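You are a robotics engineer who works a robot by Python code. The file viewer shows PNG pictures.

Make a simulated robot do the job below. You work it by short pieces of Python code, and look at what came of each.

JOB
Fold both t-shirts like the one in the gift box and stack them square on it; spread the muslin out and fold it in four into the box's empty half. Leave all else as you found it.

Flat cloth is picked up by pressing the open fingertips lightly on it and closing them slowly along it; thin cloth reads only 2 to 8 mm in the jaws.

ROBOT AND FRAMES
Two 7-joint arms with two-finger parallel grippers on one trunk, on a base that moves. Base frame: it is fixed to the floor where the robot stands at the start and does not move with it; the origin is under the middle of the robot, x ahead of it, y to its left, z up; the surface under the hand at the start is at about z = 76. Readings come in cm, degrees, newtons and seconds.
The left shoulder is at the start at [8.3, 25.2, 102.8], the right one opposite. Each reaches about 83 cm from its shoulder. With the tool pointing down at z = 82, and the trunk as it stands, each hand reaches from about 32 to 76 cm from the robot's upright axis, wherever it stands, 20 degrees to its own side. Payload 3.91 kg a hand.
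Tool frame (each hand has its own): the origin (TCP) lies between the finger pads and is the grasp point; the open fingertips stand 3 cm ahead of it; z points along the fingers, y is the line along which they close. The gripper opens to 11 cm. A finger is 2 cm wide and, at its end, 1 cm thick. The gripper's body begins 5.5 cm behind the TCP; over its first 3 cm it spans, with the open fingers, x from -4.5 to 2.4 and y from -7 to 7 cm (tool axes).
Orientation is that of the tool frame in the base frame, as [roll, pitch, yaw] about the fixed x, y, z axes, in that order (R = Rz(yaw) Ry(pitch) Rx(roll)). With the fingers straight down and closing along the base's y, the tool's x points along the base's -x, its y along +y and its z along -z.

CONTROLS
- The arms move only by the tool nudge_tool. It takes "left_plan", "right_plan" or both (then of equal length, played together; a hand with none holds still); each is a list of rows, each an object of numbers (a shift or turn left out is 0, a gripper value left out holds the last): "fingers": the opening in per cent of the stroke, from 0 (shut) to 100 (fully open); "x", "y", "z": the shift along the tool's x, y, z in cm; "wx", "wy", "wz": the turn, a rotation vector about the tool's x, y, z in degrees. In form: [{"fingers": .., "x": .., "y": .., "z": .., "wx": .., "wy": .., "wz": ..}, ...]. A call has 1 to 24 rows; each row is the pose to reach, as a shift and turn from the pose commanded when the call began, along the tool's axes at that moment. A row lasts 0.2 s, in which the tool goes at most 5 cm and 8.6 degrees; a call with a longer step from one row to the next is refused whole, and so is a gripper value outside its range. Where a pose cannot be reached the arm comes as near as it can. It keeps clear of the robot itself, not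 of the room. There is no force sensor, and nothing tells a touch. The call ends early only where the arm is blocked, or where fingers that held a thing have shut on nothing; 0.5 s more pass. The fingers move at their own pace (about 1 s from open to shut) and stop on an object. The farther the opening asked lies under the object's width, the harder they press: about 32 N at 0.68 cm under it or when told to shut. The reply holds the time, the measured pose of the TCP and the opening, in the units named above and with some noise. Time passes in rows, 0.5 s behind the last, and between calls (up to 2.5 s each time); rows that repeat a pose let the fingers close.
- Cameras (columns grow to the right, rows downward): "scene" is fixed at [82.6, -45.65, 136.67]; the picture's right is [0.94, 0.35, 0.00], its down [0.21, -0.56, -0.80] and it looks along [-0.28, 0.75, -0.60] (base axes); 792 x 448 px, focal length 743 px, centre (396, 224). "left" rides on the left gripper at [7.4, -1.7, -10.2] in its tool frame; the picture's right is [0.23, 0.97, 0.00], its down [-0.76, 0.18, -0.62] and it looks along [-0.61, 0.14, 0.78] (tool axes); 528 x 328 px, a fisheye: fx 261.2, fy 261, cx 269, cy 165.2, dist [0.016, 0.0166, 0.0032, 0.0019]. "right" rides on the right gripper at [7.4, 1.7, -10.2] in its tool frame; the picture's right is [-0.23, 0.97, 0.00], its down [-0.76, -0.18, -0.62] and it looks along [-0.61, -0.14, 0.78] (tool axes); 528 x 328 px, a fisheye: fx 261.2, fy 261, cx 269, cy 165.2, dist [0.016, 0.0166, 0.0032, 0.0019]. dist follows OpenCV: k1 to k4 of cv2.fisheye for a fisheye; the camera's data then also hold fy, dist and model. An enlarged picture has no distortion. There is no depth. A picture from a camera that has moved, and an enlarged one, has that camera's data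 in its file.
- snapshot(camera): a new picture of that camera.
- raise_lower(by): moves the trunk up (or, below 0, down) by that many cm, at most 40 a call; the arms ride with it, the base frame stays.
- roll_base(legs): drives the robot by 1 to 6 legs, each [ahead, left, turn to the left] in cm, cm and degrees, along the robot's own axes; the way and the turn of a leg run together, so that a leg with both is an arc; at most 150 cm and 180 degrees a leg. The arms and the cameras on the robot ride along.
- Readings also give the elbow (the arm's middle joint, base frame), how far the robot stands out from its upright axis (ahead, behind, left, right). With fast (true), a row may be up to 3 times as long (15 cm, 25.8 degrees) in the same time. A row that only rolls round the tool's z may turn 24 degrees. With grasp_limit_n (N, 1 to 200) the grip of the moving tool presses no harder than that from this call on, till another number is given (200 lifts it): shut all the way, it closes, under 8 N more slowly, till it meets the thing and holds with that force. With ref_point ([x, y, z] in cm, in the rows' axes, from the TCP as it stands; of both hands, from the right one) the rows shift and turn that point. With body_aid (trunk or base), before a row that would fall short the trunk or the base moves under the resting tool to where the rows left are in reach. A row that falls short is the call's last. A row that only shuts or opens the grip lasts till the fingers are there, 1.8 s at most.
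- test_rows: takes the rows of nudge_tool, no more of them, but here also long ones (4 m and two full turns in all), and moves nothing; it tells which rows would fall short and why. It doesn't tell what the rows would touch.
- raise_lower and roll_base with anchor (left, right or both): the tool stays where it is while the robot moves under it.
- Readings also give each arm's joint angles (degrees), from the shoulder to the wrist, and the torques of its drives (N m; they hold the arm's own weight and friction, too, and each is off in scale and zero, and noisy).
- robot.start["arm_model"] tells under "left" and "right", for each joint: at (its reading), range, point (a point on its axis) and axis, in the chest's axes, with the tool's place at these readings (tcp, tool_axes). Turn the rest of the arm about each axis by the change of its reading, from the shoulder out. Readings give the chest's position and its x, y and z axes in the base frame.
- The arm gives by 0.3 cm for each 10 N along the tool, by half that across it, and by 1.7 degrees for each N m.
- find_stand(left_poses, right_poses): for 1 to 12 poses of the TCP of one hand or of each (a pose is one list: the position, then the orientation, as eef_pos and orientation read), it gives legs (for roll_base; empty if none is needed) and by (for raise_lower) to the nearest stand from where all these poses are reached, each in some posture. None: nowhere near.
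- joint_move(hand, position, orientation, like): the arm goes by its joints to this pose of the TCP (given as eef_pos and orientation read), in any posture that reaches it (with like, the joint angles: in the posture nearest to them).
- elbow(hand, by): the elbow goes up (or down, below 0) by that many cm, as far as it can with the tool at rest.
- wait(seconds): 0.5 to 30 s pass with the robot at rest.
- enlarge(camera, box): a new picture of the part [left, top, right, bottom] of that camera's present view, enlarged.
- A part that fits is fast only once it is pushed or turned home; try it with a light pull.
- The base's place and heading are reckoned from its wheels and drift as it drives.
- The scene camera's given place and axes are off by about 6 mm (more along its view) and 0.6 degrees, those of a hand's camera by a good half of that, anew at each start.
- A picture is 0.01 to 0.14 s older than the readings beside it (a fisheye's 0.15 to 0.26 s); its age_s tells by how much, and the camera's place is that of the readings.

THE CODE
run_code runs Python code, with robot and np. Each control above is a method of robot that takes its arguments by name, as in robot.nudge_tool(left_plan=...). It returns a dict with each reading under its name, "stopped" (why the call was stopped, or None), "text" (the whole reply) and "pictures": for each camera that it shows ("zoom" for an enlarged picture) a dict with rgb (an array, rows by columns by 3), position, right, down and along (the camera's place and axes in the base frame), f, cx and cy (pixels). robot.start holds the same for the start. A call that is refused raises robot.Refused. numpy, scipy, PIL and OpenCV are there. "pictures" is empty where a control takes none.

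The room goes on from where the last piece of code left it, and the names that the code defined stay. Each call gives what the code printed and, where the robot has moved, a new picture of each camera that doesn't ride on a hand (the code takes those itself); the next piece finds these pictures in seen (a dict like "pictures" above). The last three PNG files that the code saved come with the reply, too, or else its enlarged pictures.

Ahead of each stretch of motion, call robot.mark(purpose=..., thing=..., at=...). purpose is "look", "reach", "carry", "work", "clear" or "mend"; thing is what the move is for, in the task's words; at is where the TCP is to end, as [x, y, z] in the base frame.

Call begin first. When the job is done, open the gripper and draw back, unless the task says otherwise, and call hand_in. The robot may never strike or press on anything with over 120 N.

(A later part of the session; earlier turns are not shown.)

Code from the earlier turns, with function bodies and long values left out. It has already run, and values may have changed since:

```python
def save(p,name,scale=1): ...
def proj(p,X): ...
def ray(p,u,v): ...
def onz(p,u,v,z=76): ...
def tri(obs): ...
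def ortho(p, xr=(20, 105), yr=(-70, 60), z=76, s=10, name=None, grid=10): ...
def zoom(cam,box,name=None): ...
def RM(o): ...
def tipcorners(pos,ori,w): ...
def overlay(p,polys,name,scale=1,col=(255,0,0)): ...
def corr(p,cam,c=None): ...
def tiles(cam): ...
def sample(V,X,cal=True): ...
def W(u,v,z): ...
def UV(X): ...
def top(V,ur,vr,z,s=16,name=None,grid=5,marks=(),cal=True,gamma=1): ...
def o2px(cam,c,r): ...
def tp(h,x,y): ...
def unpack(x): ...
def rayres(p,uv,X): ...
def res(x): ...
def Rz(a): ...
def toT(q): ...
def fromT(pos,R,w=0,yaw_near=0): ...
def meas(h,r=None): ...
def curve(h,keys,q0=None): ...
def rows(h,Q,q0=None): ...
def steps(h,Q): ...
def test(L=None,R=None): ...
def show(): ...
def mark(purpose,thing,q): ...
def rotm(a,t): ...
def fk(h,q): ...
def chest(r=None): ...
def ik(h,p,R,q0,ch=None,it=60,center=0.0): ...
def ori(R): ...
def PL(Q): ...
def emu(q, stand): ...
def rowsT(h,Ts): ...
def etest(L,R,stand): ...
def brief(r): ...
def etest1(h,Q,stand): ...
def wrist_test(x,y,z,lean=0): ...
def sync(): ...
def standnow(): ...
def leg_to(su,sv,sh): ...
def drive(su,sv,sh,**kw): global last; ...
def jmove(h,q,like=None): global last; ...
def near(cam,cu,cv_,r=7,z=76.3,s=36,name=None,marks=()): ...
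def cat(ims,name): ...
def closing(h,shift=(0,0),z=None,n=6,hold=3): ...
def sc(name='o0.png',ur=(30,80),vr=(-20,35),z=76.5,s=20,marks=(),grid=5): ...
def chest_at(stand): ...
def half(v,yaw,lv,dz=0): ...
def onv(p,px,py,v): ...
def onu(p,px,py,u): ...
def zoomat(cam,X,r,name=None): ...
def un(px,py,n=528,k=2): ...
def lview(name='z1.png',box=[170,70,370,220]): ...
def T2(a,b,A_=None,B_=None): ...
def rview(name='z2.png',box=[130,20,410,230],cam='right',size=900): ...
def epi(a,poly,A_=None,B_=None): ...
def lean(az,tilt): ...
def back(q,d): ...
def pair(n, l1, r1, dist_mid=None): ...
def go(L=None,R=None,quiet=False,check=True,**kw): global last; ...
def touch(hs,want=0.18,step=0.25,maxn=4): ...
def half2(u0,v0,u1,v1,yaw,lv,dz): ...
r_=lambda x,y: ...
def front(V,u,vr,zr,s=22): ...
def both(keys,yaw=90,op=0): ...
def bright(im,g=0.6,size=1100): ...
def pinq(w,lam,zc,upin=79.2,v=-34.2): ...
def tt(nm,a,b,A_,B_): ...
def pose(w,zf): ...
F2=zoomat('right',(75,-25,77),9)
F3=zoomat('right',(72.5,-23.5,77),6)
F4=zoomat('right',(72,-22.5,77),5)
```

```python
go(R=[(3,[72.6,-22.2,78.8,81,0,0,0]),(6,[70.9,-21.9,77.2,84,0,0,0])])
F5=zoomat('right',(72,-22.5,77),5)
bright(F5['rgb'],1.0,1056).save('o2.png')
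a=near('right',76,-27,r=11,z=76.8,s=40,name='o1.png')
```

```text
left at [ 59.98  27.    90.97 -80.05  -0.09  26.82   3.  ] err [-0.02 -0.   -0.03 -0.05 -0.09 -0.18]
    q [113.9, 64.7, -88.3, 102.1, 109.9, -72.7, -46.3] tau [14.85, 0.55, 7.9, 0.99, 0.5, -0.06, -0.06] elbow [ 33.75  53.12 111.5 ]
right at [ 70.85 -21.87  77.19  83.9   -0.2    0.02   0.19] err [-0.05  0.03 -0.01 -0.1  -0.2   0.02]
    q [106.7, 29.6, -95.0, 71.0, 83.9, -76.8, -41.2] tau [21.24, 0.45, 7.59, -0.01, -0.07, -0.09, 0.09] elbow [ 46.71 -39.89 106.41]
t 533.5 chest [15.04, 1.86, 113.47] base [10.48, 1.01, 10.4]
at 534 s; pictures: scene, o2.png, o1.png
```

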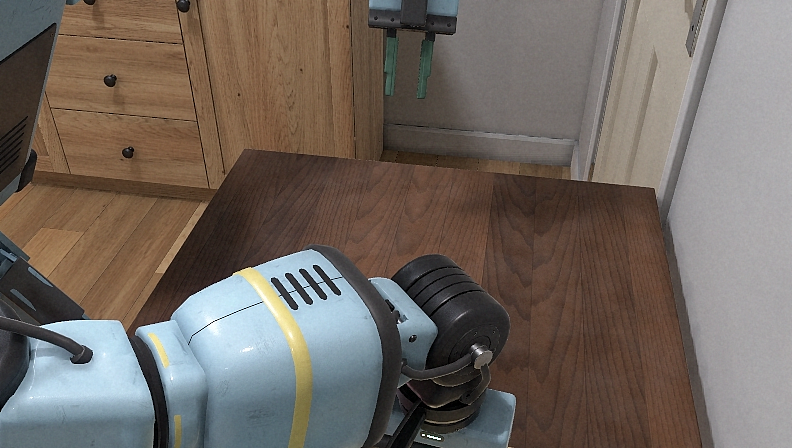

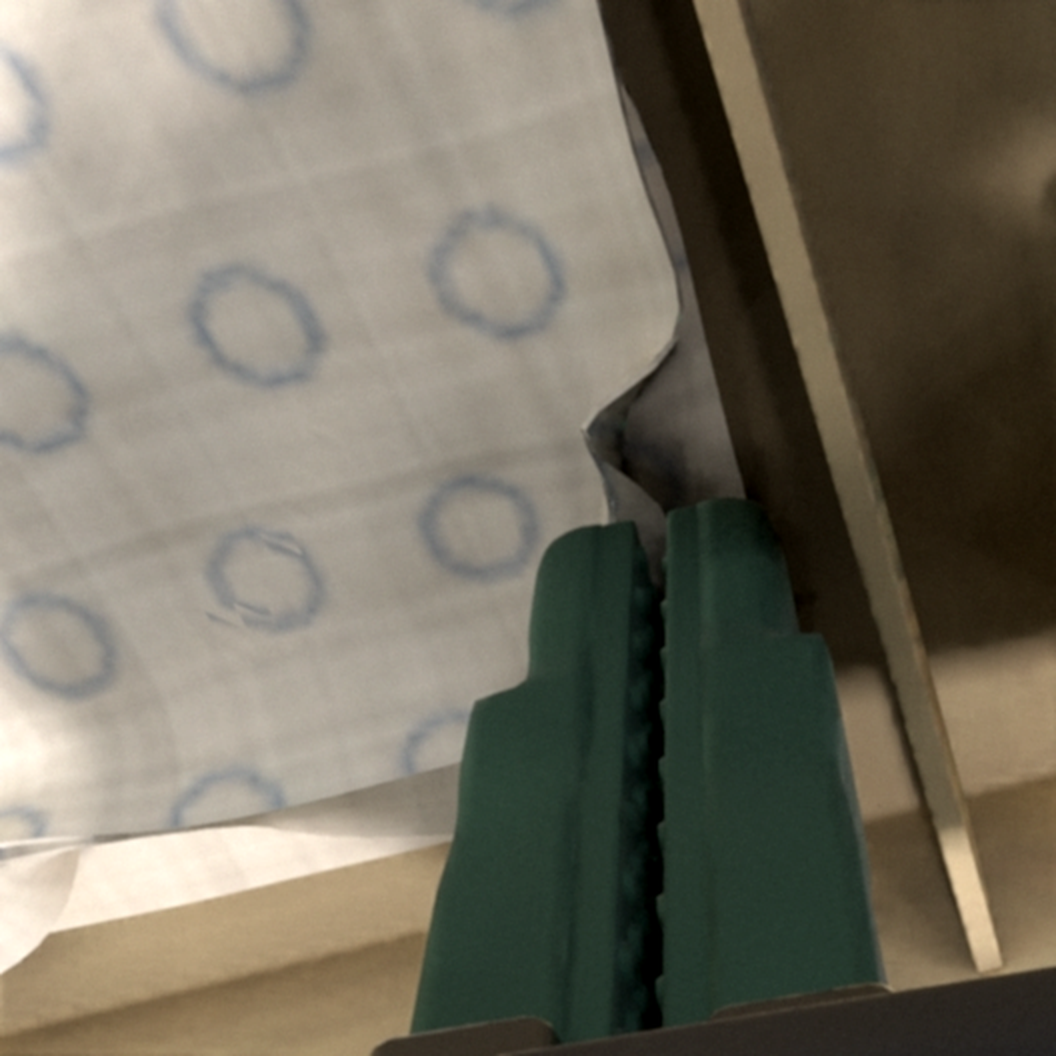

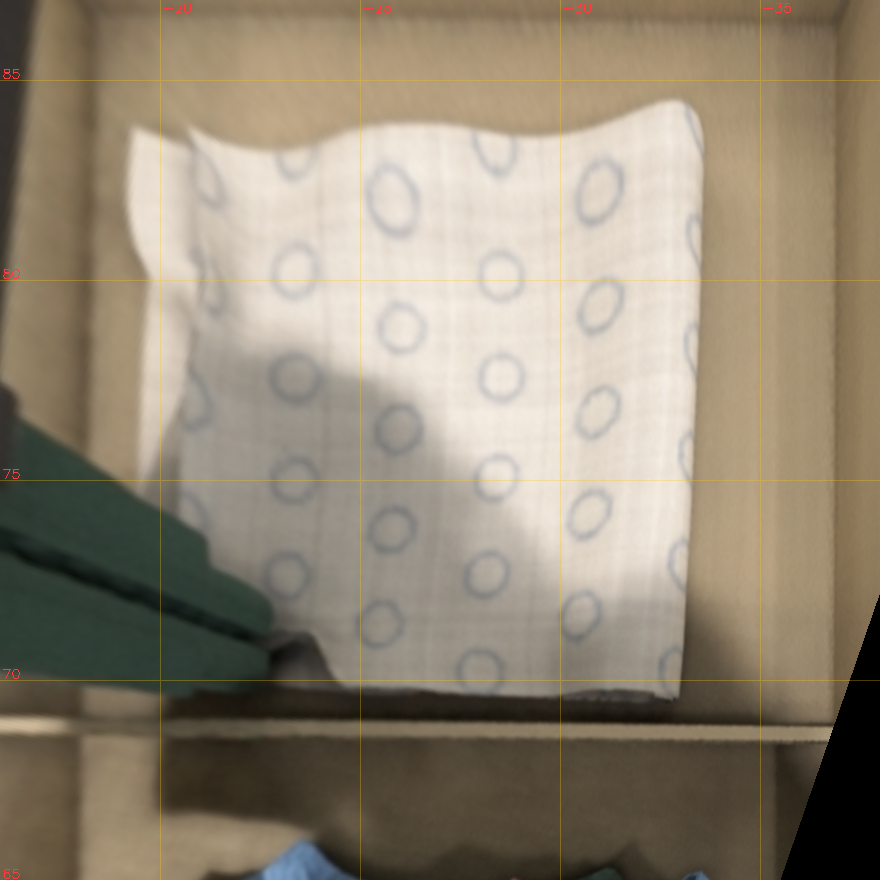

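```python
go(R=np.array([[71.05,-21.8,77.0,84,0,0,0],[71.05,-21.8,77.0,84,0,0,1.3],[71.05,-21.8,77.0,84,0,0,1.3]]),quiet=True)
go(R=[(3,[71.2,-21.8,80,84,0,0,1.3]),(6,[73.3,-22.3,81,80,0,0,1.3])])
F6=zoomat('right',(72,-22.5,77),5)
bright(F6['rgb'],1.0,1056).save('o2.png')
a=near('right',76,-27,r=11,z=76.8,s=40,name='o1.png')
F6b=zoomat('right',(77,-26,77),11)
bright(F6b['rgb'],1.0,1056).save('o0.png')
```

```text
left at [ 59.98  27.    90.97 -80.05  -0.09  26.82   3.  ] err [-0.02 -0.   -0.03 -0.05 -0.09 -0.18]
    q [113.9, 64.7, -88.3, 102.1, 109.9, -72.7, -46.3] tau [14.62, 0.5, 7.89, 0.81, 0.56, -0.01, -0.08] elbow [ 33.75  53.12 111.5 ]
right at [ 73.31 -22.34  81.02  79.9   -0.1    0.02   1.3 ] err [ 0.01 -0.04  0.02 -0.1  -0.1   0.02]
    q [109.4, 27.4, -92.4, 64.9, 85.8, -81.1, -41.8] tau [21.29, 0.15, 7.74, -0.3, 0.06, -0.25, 0.1] elbow [ 47.54 -38.73 107.88]
t 536.3 chest [15.04, 1.85, 113.47] base [10.48, 1.01, 10.4]
at 536 s; pictures: scene, o2.png, o1.png, o0.png
```

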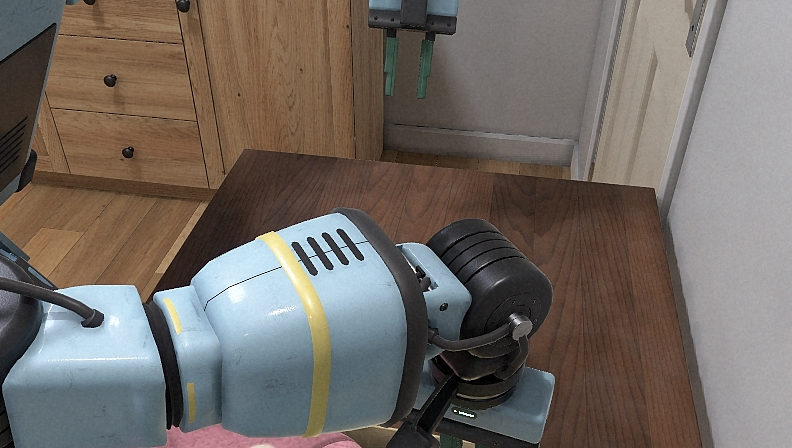

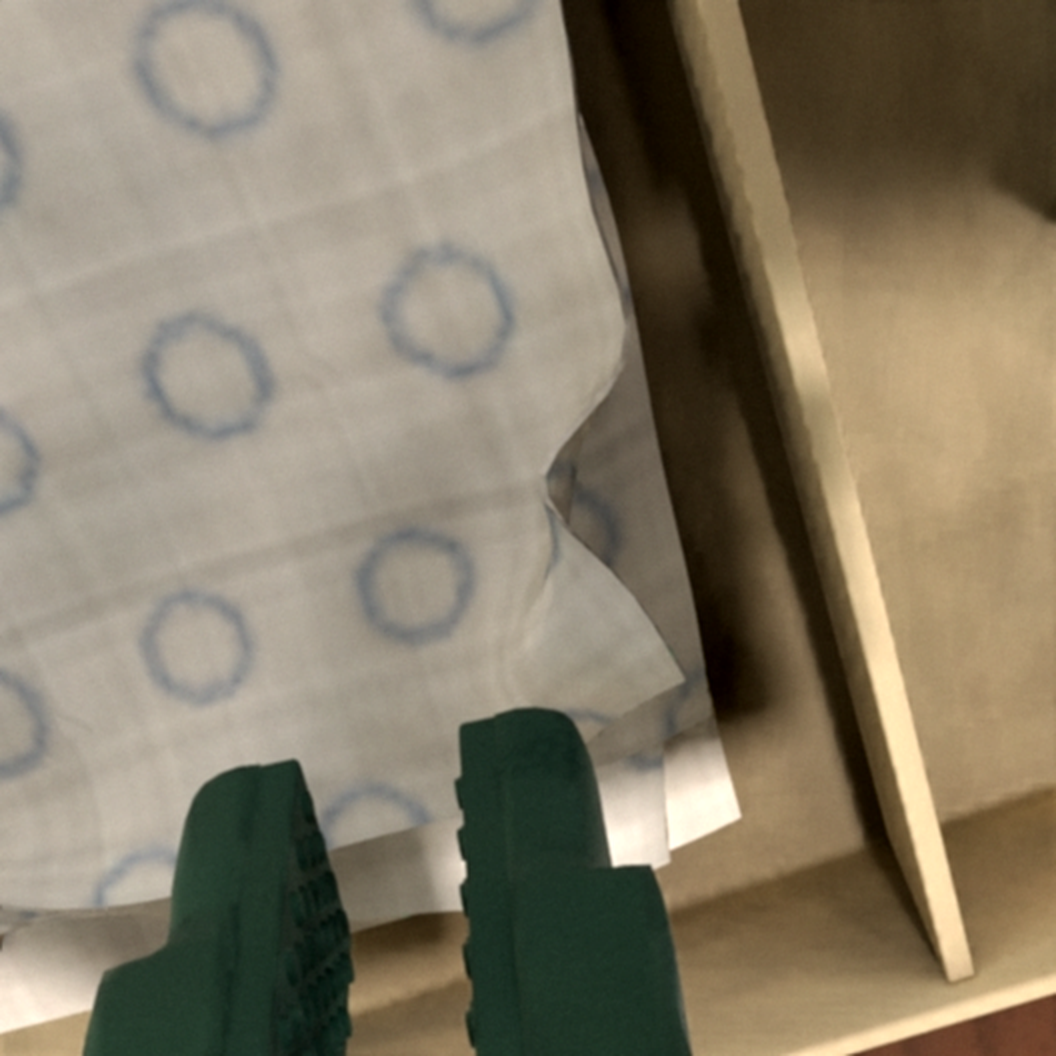

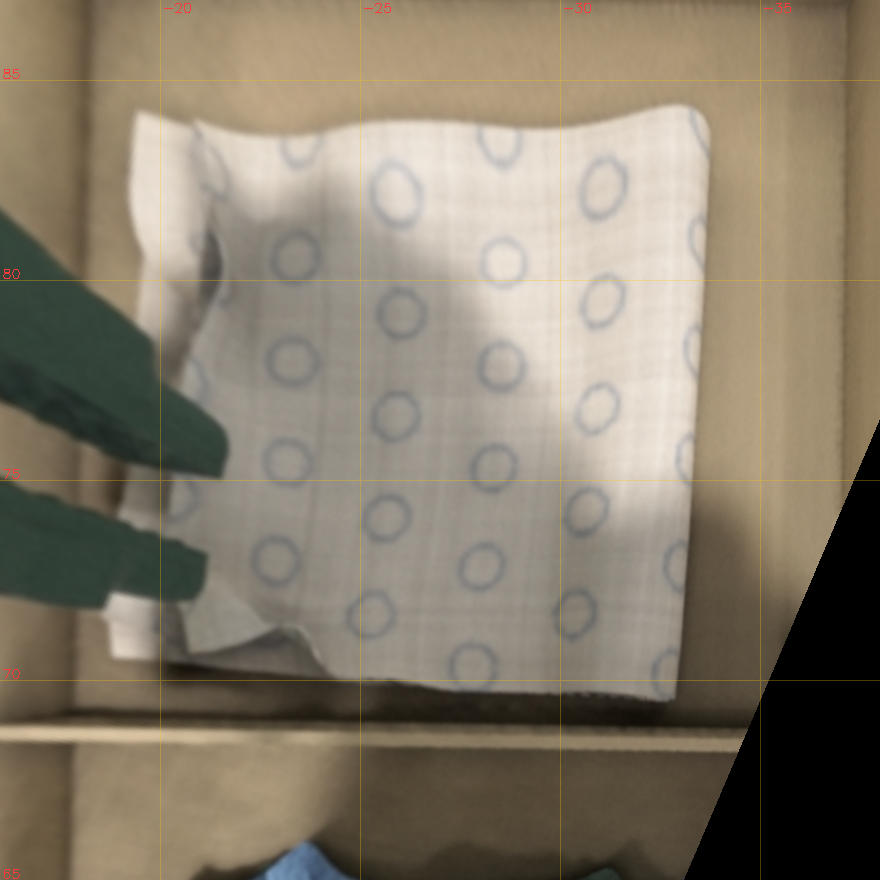

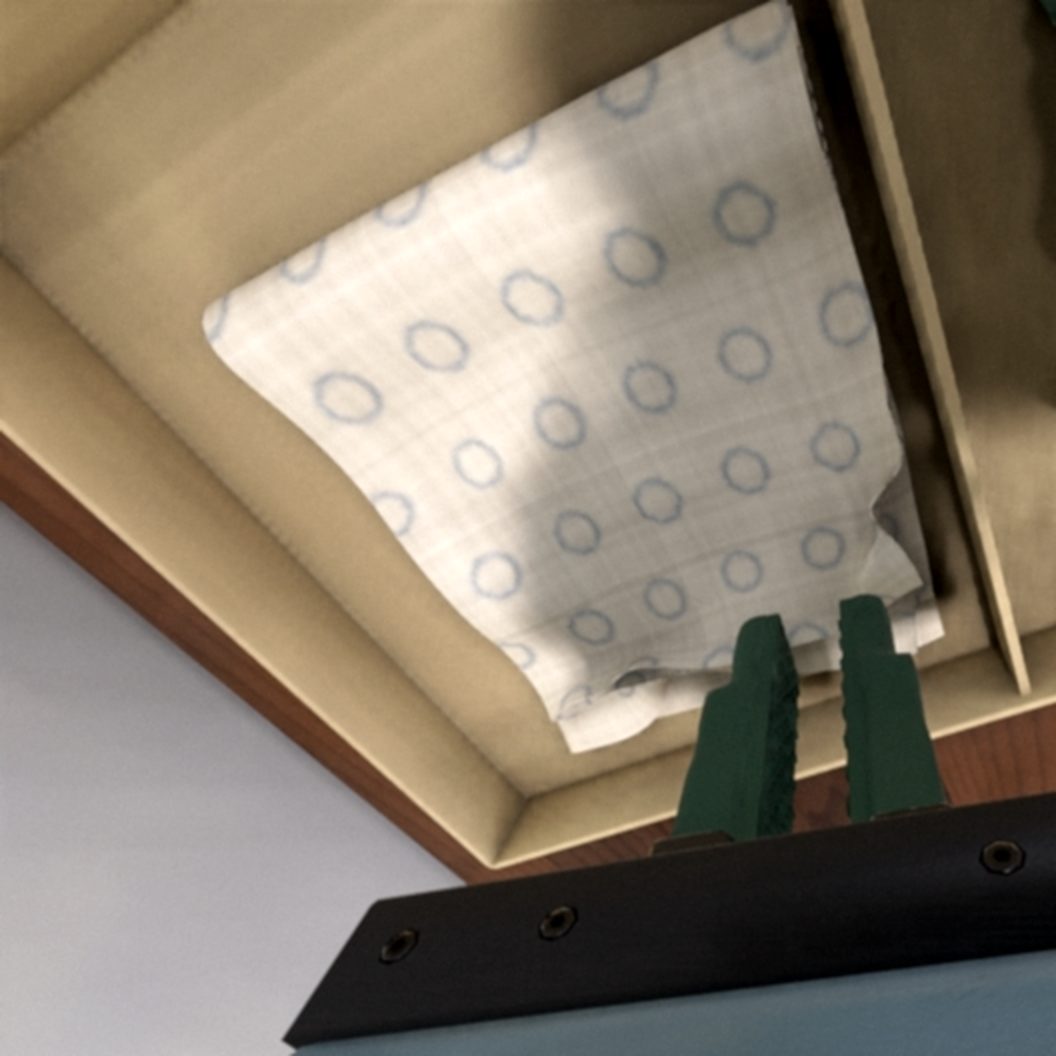

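```python
mark('clear','muslin',[48,-26,102,0,-5,0,11])
go(L=[(16,[48,27,100,-60,0,15,11])],R=[(4,[72.5,-23,91,62,0,0,4]),(9,[64,-25,100,32,-2,0,9]),(16,[48,-26,102,0,-5,0,11])])
V=tiles('right')
top(V,(38,92),(-55,-10),82,s=20,name='o0.png')
G=zoomat('right',(58,-27,81),22)
bright(G['rgb'],0.9,1056).save('o2.png')
z=zoomat('scene',(55,-20,81),14,'o1.png')
```

```text
left at [ 48.01  27.01  99.97 -59.99   0.12  15.13  10.99] err [ 0.01  0.01 -0.03  0.01  0.12  0.13]
    q [129.0, 74.6, -85.3, 128.1, 110.9, -88.0, -4.7] tau [10.55, -1.37, 6.37, -0.73, 0.44, -0.1, -0.13] elbow [ 28.28  55.64 115.1 ]
right at [ 47.93 -25.96 101.95   0.1   -5.2    0.09  10.8 ] err [-0.07  0.04 -0.05  0.1  -0.2   0.09]
    q [133.5, 61.9, -83.7, 133.0, 104.3, -98.0, 72.4] tau [11.71, -2.48, 7.03, -3.84, -0.03, -0.16, -0.02] elbow [ 34.51 -53.93 117.9 ]
t 540.0 chest [15.03, 1.86, 113.51] base [10.48, 1.01, 10.4]
at 540 s; pictures: scene, o0.png, o2.png, o1.png
```

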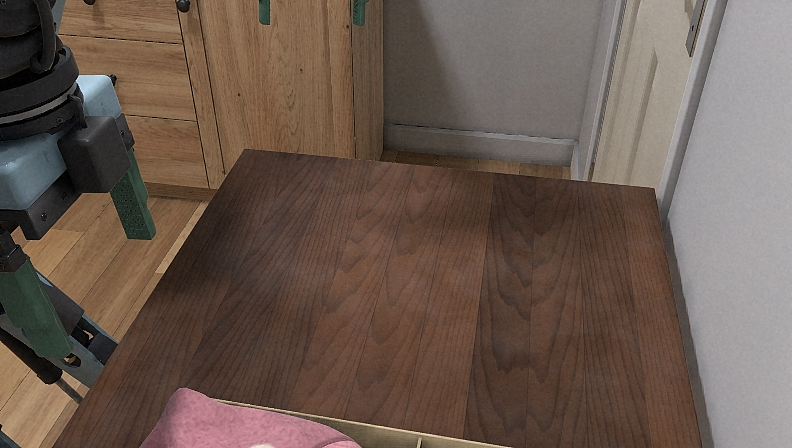

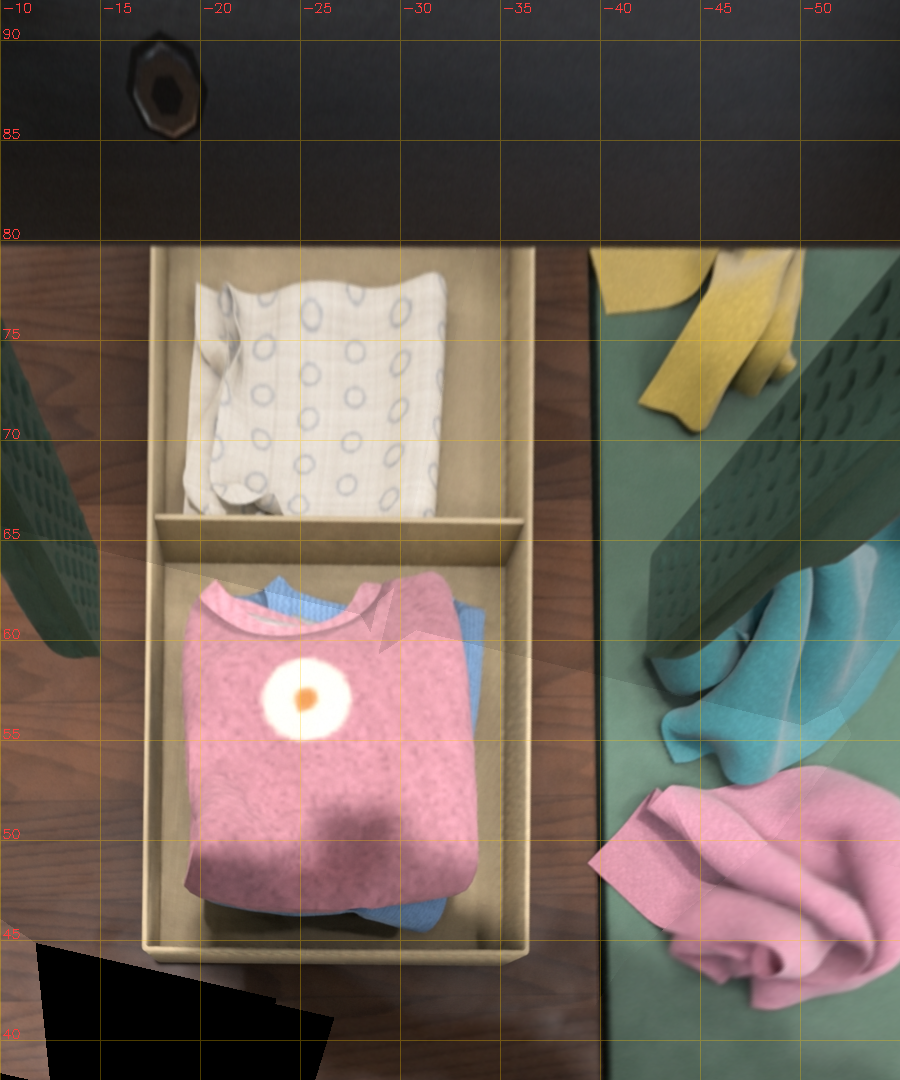

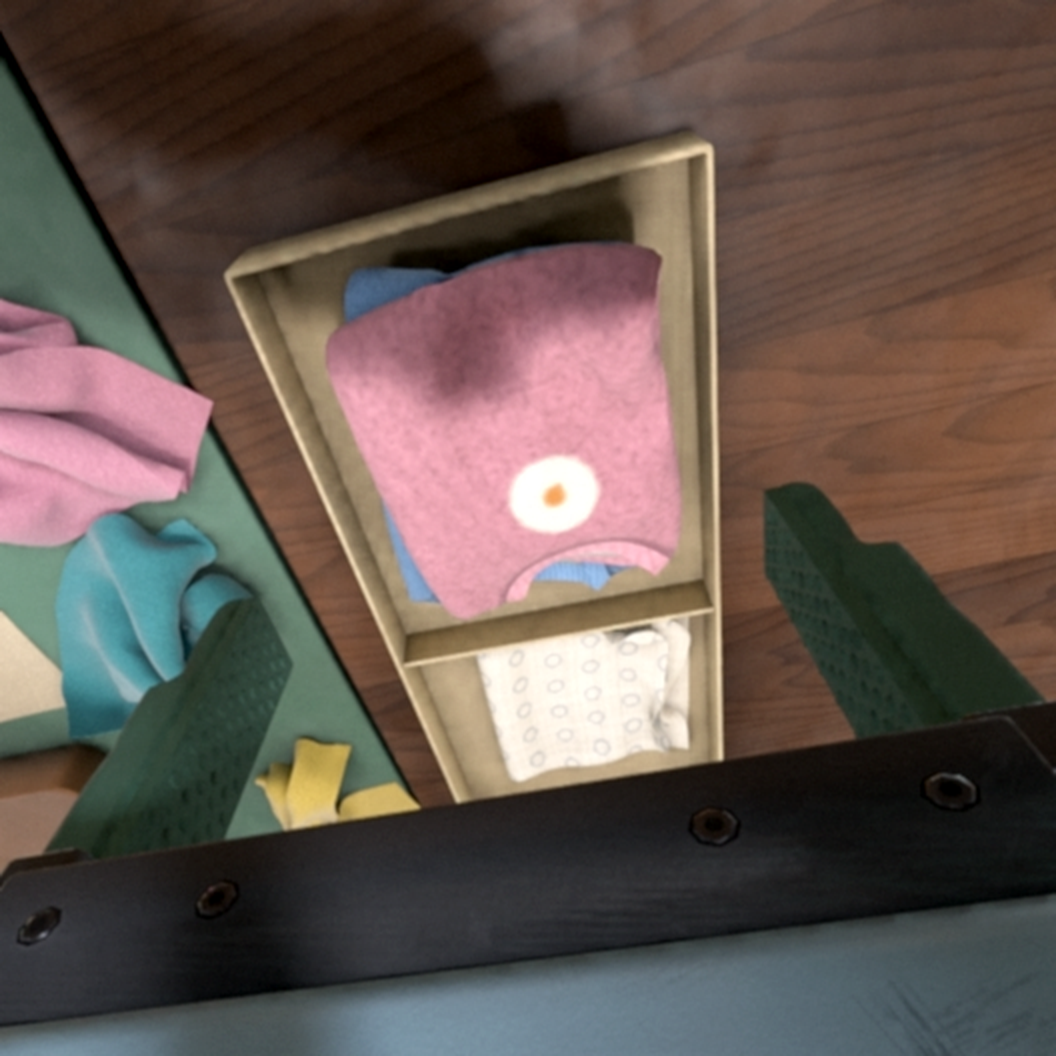

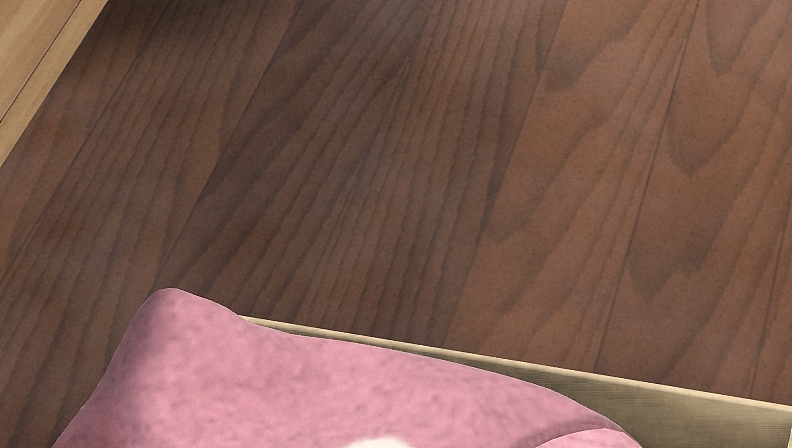

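```python
G2=zoomat('right',(77,-26.5,77),8)
bright(G2['rgb'],1.0,1056).save('o2.png')
a=near('right',77,-27,r=11,z=76.8,s=40,name='o1.png')
```

```text
at 540 s; pictures: o2.png, o1.png
```

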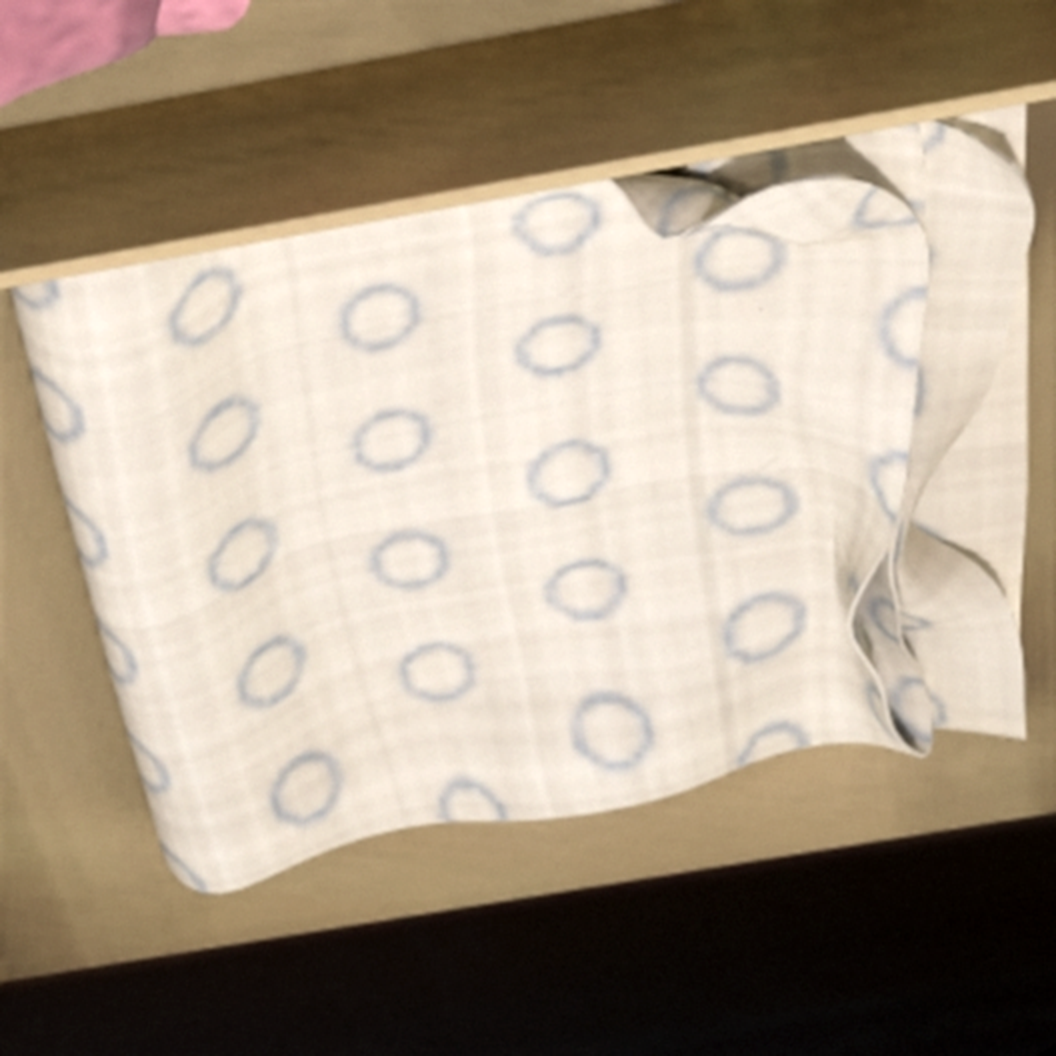

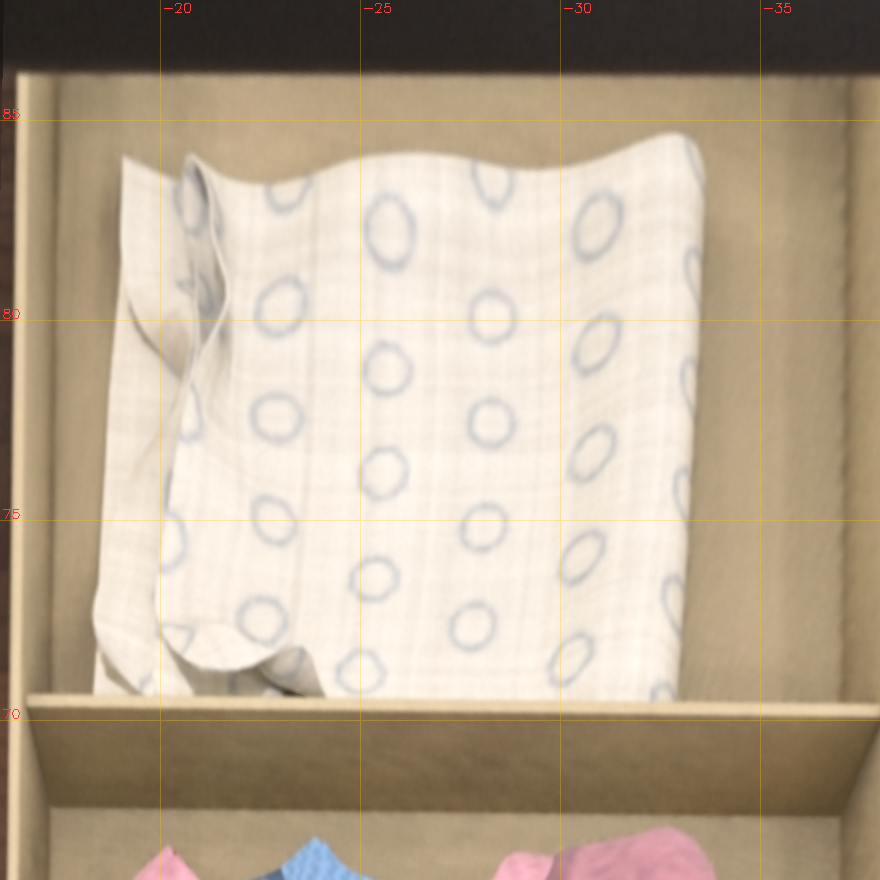

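Request:
hand_in()

```text
Handed in.
```

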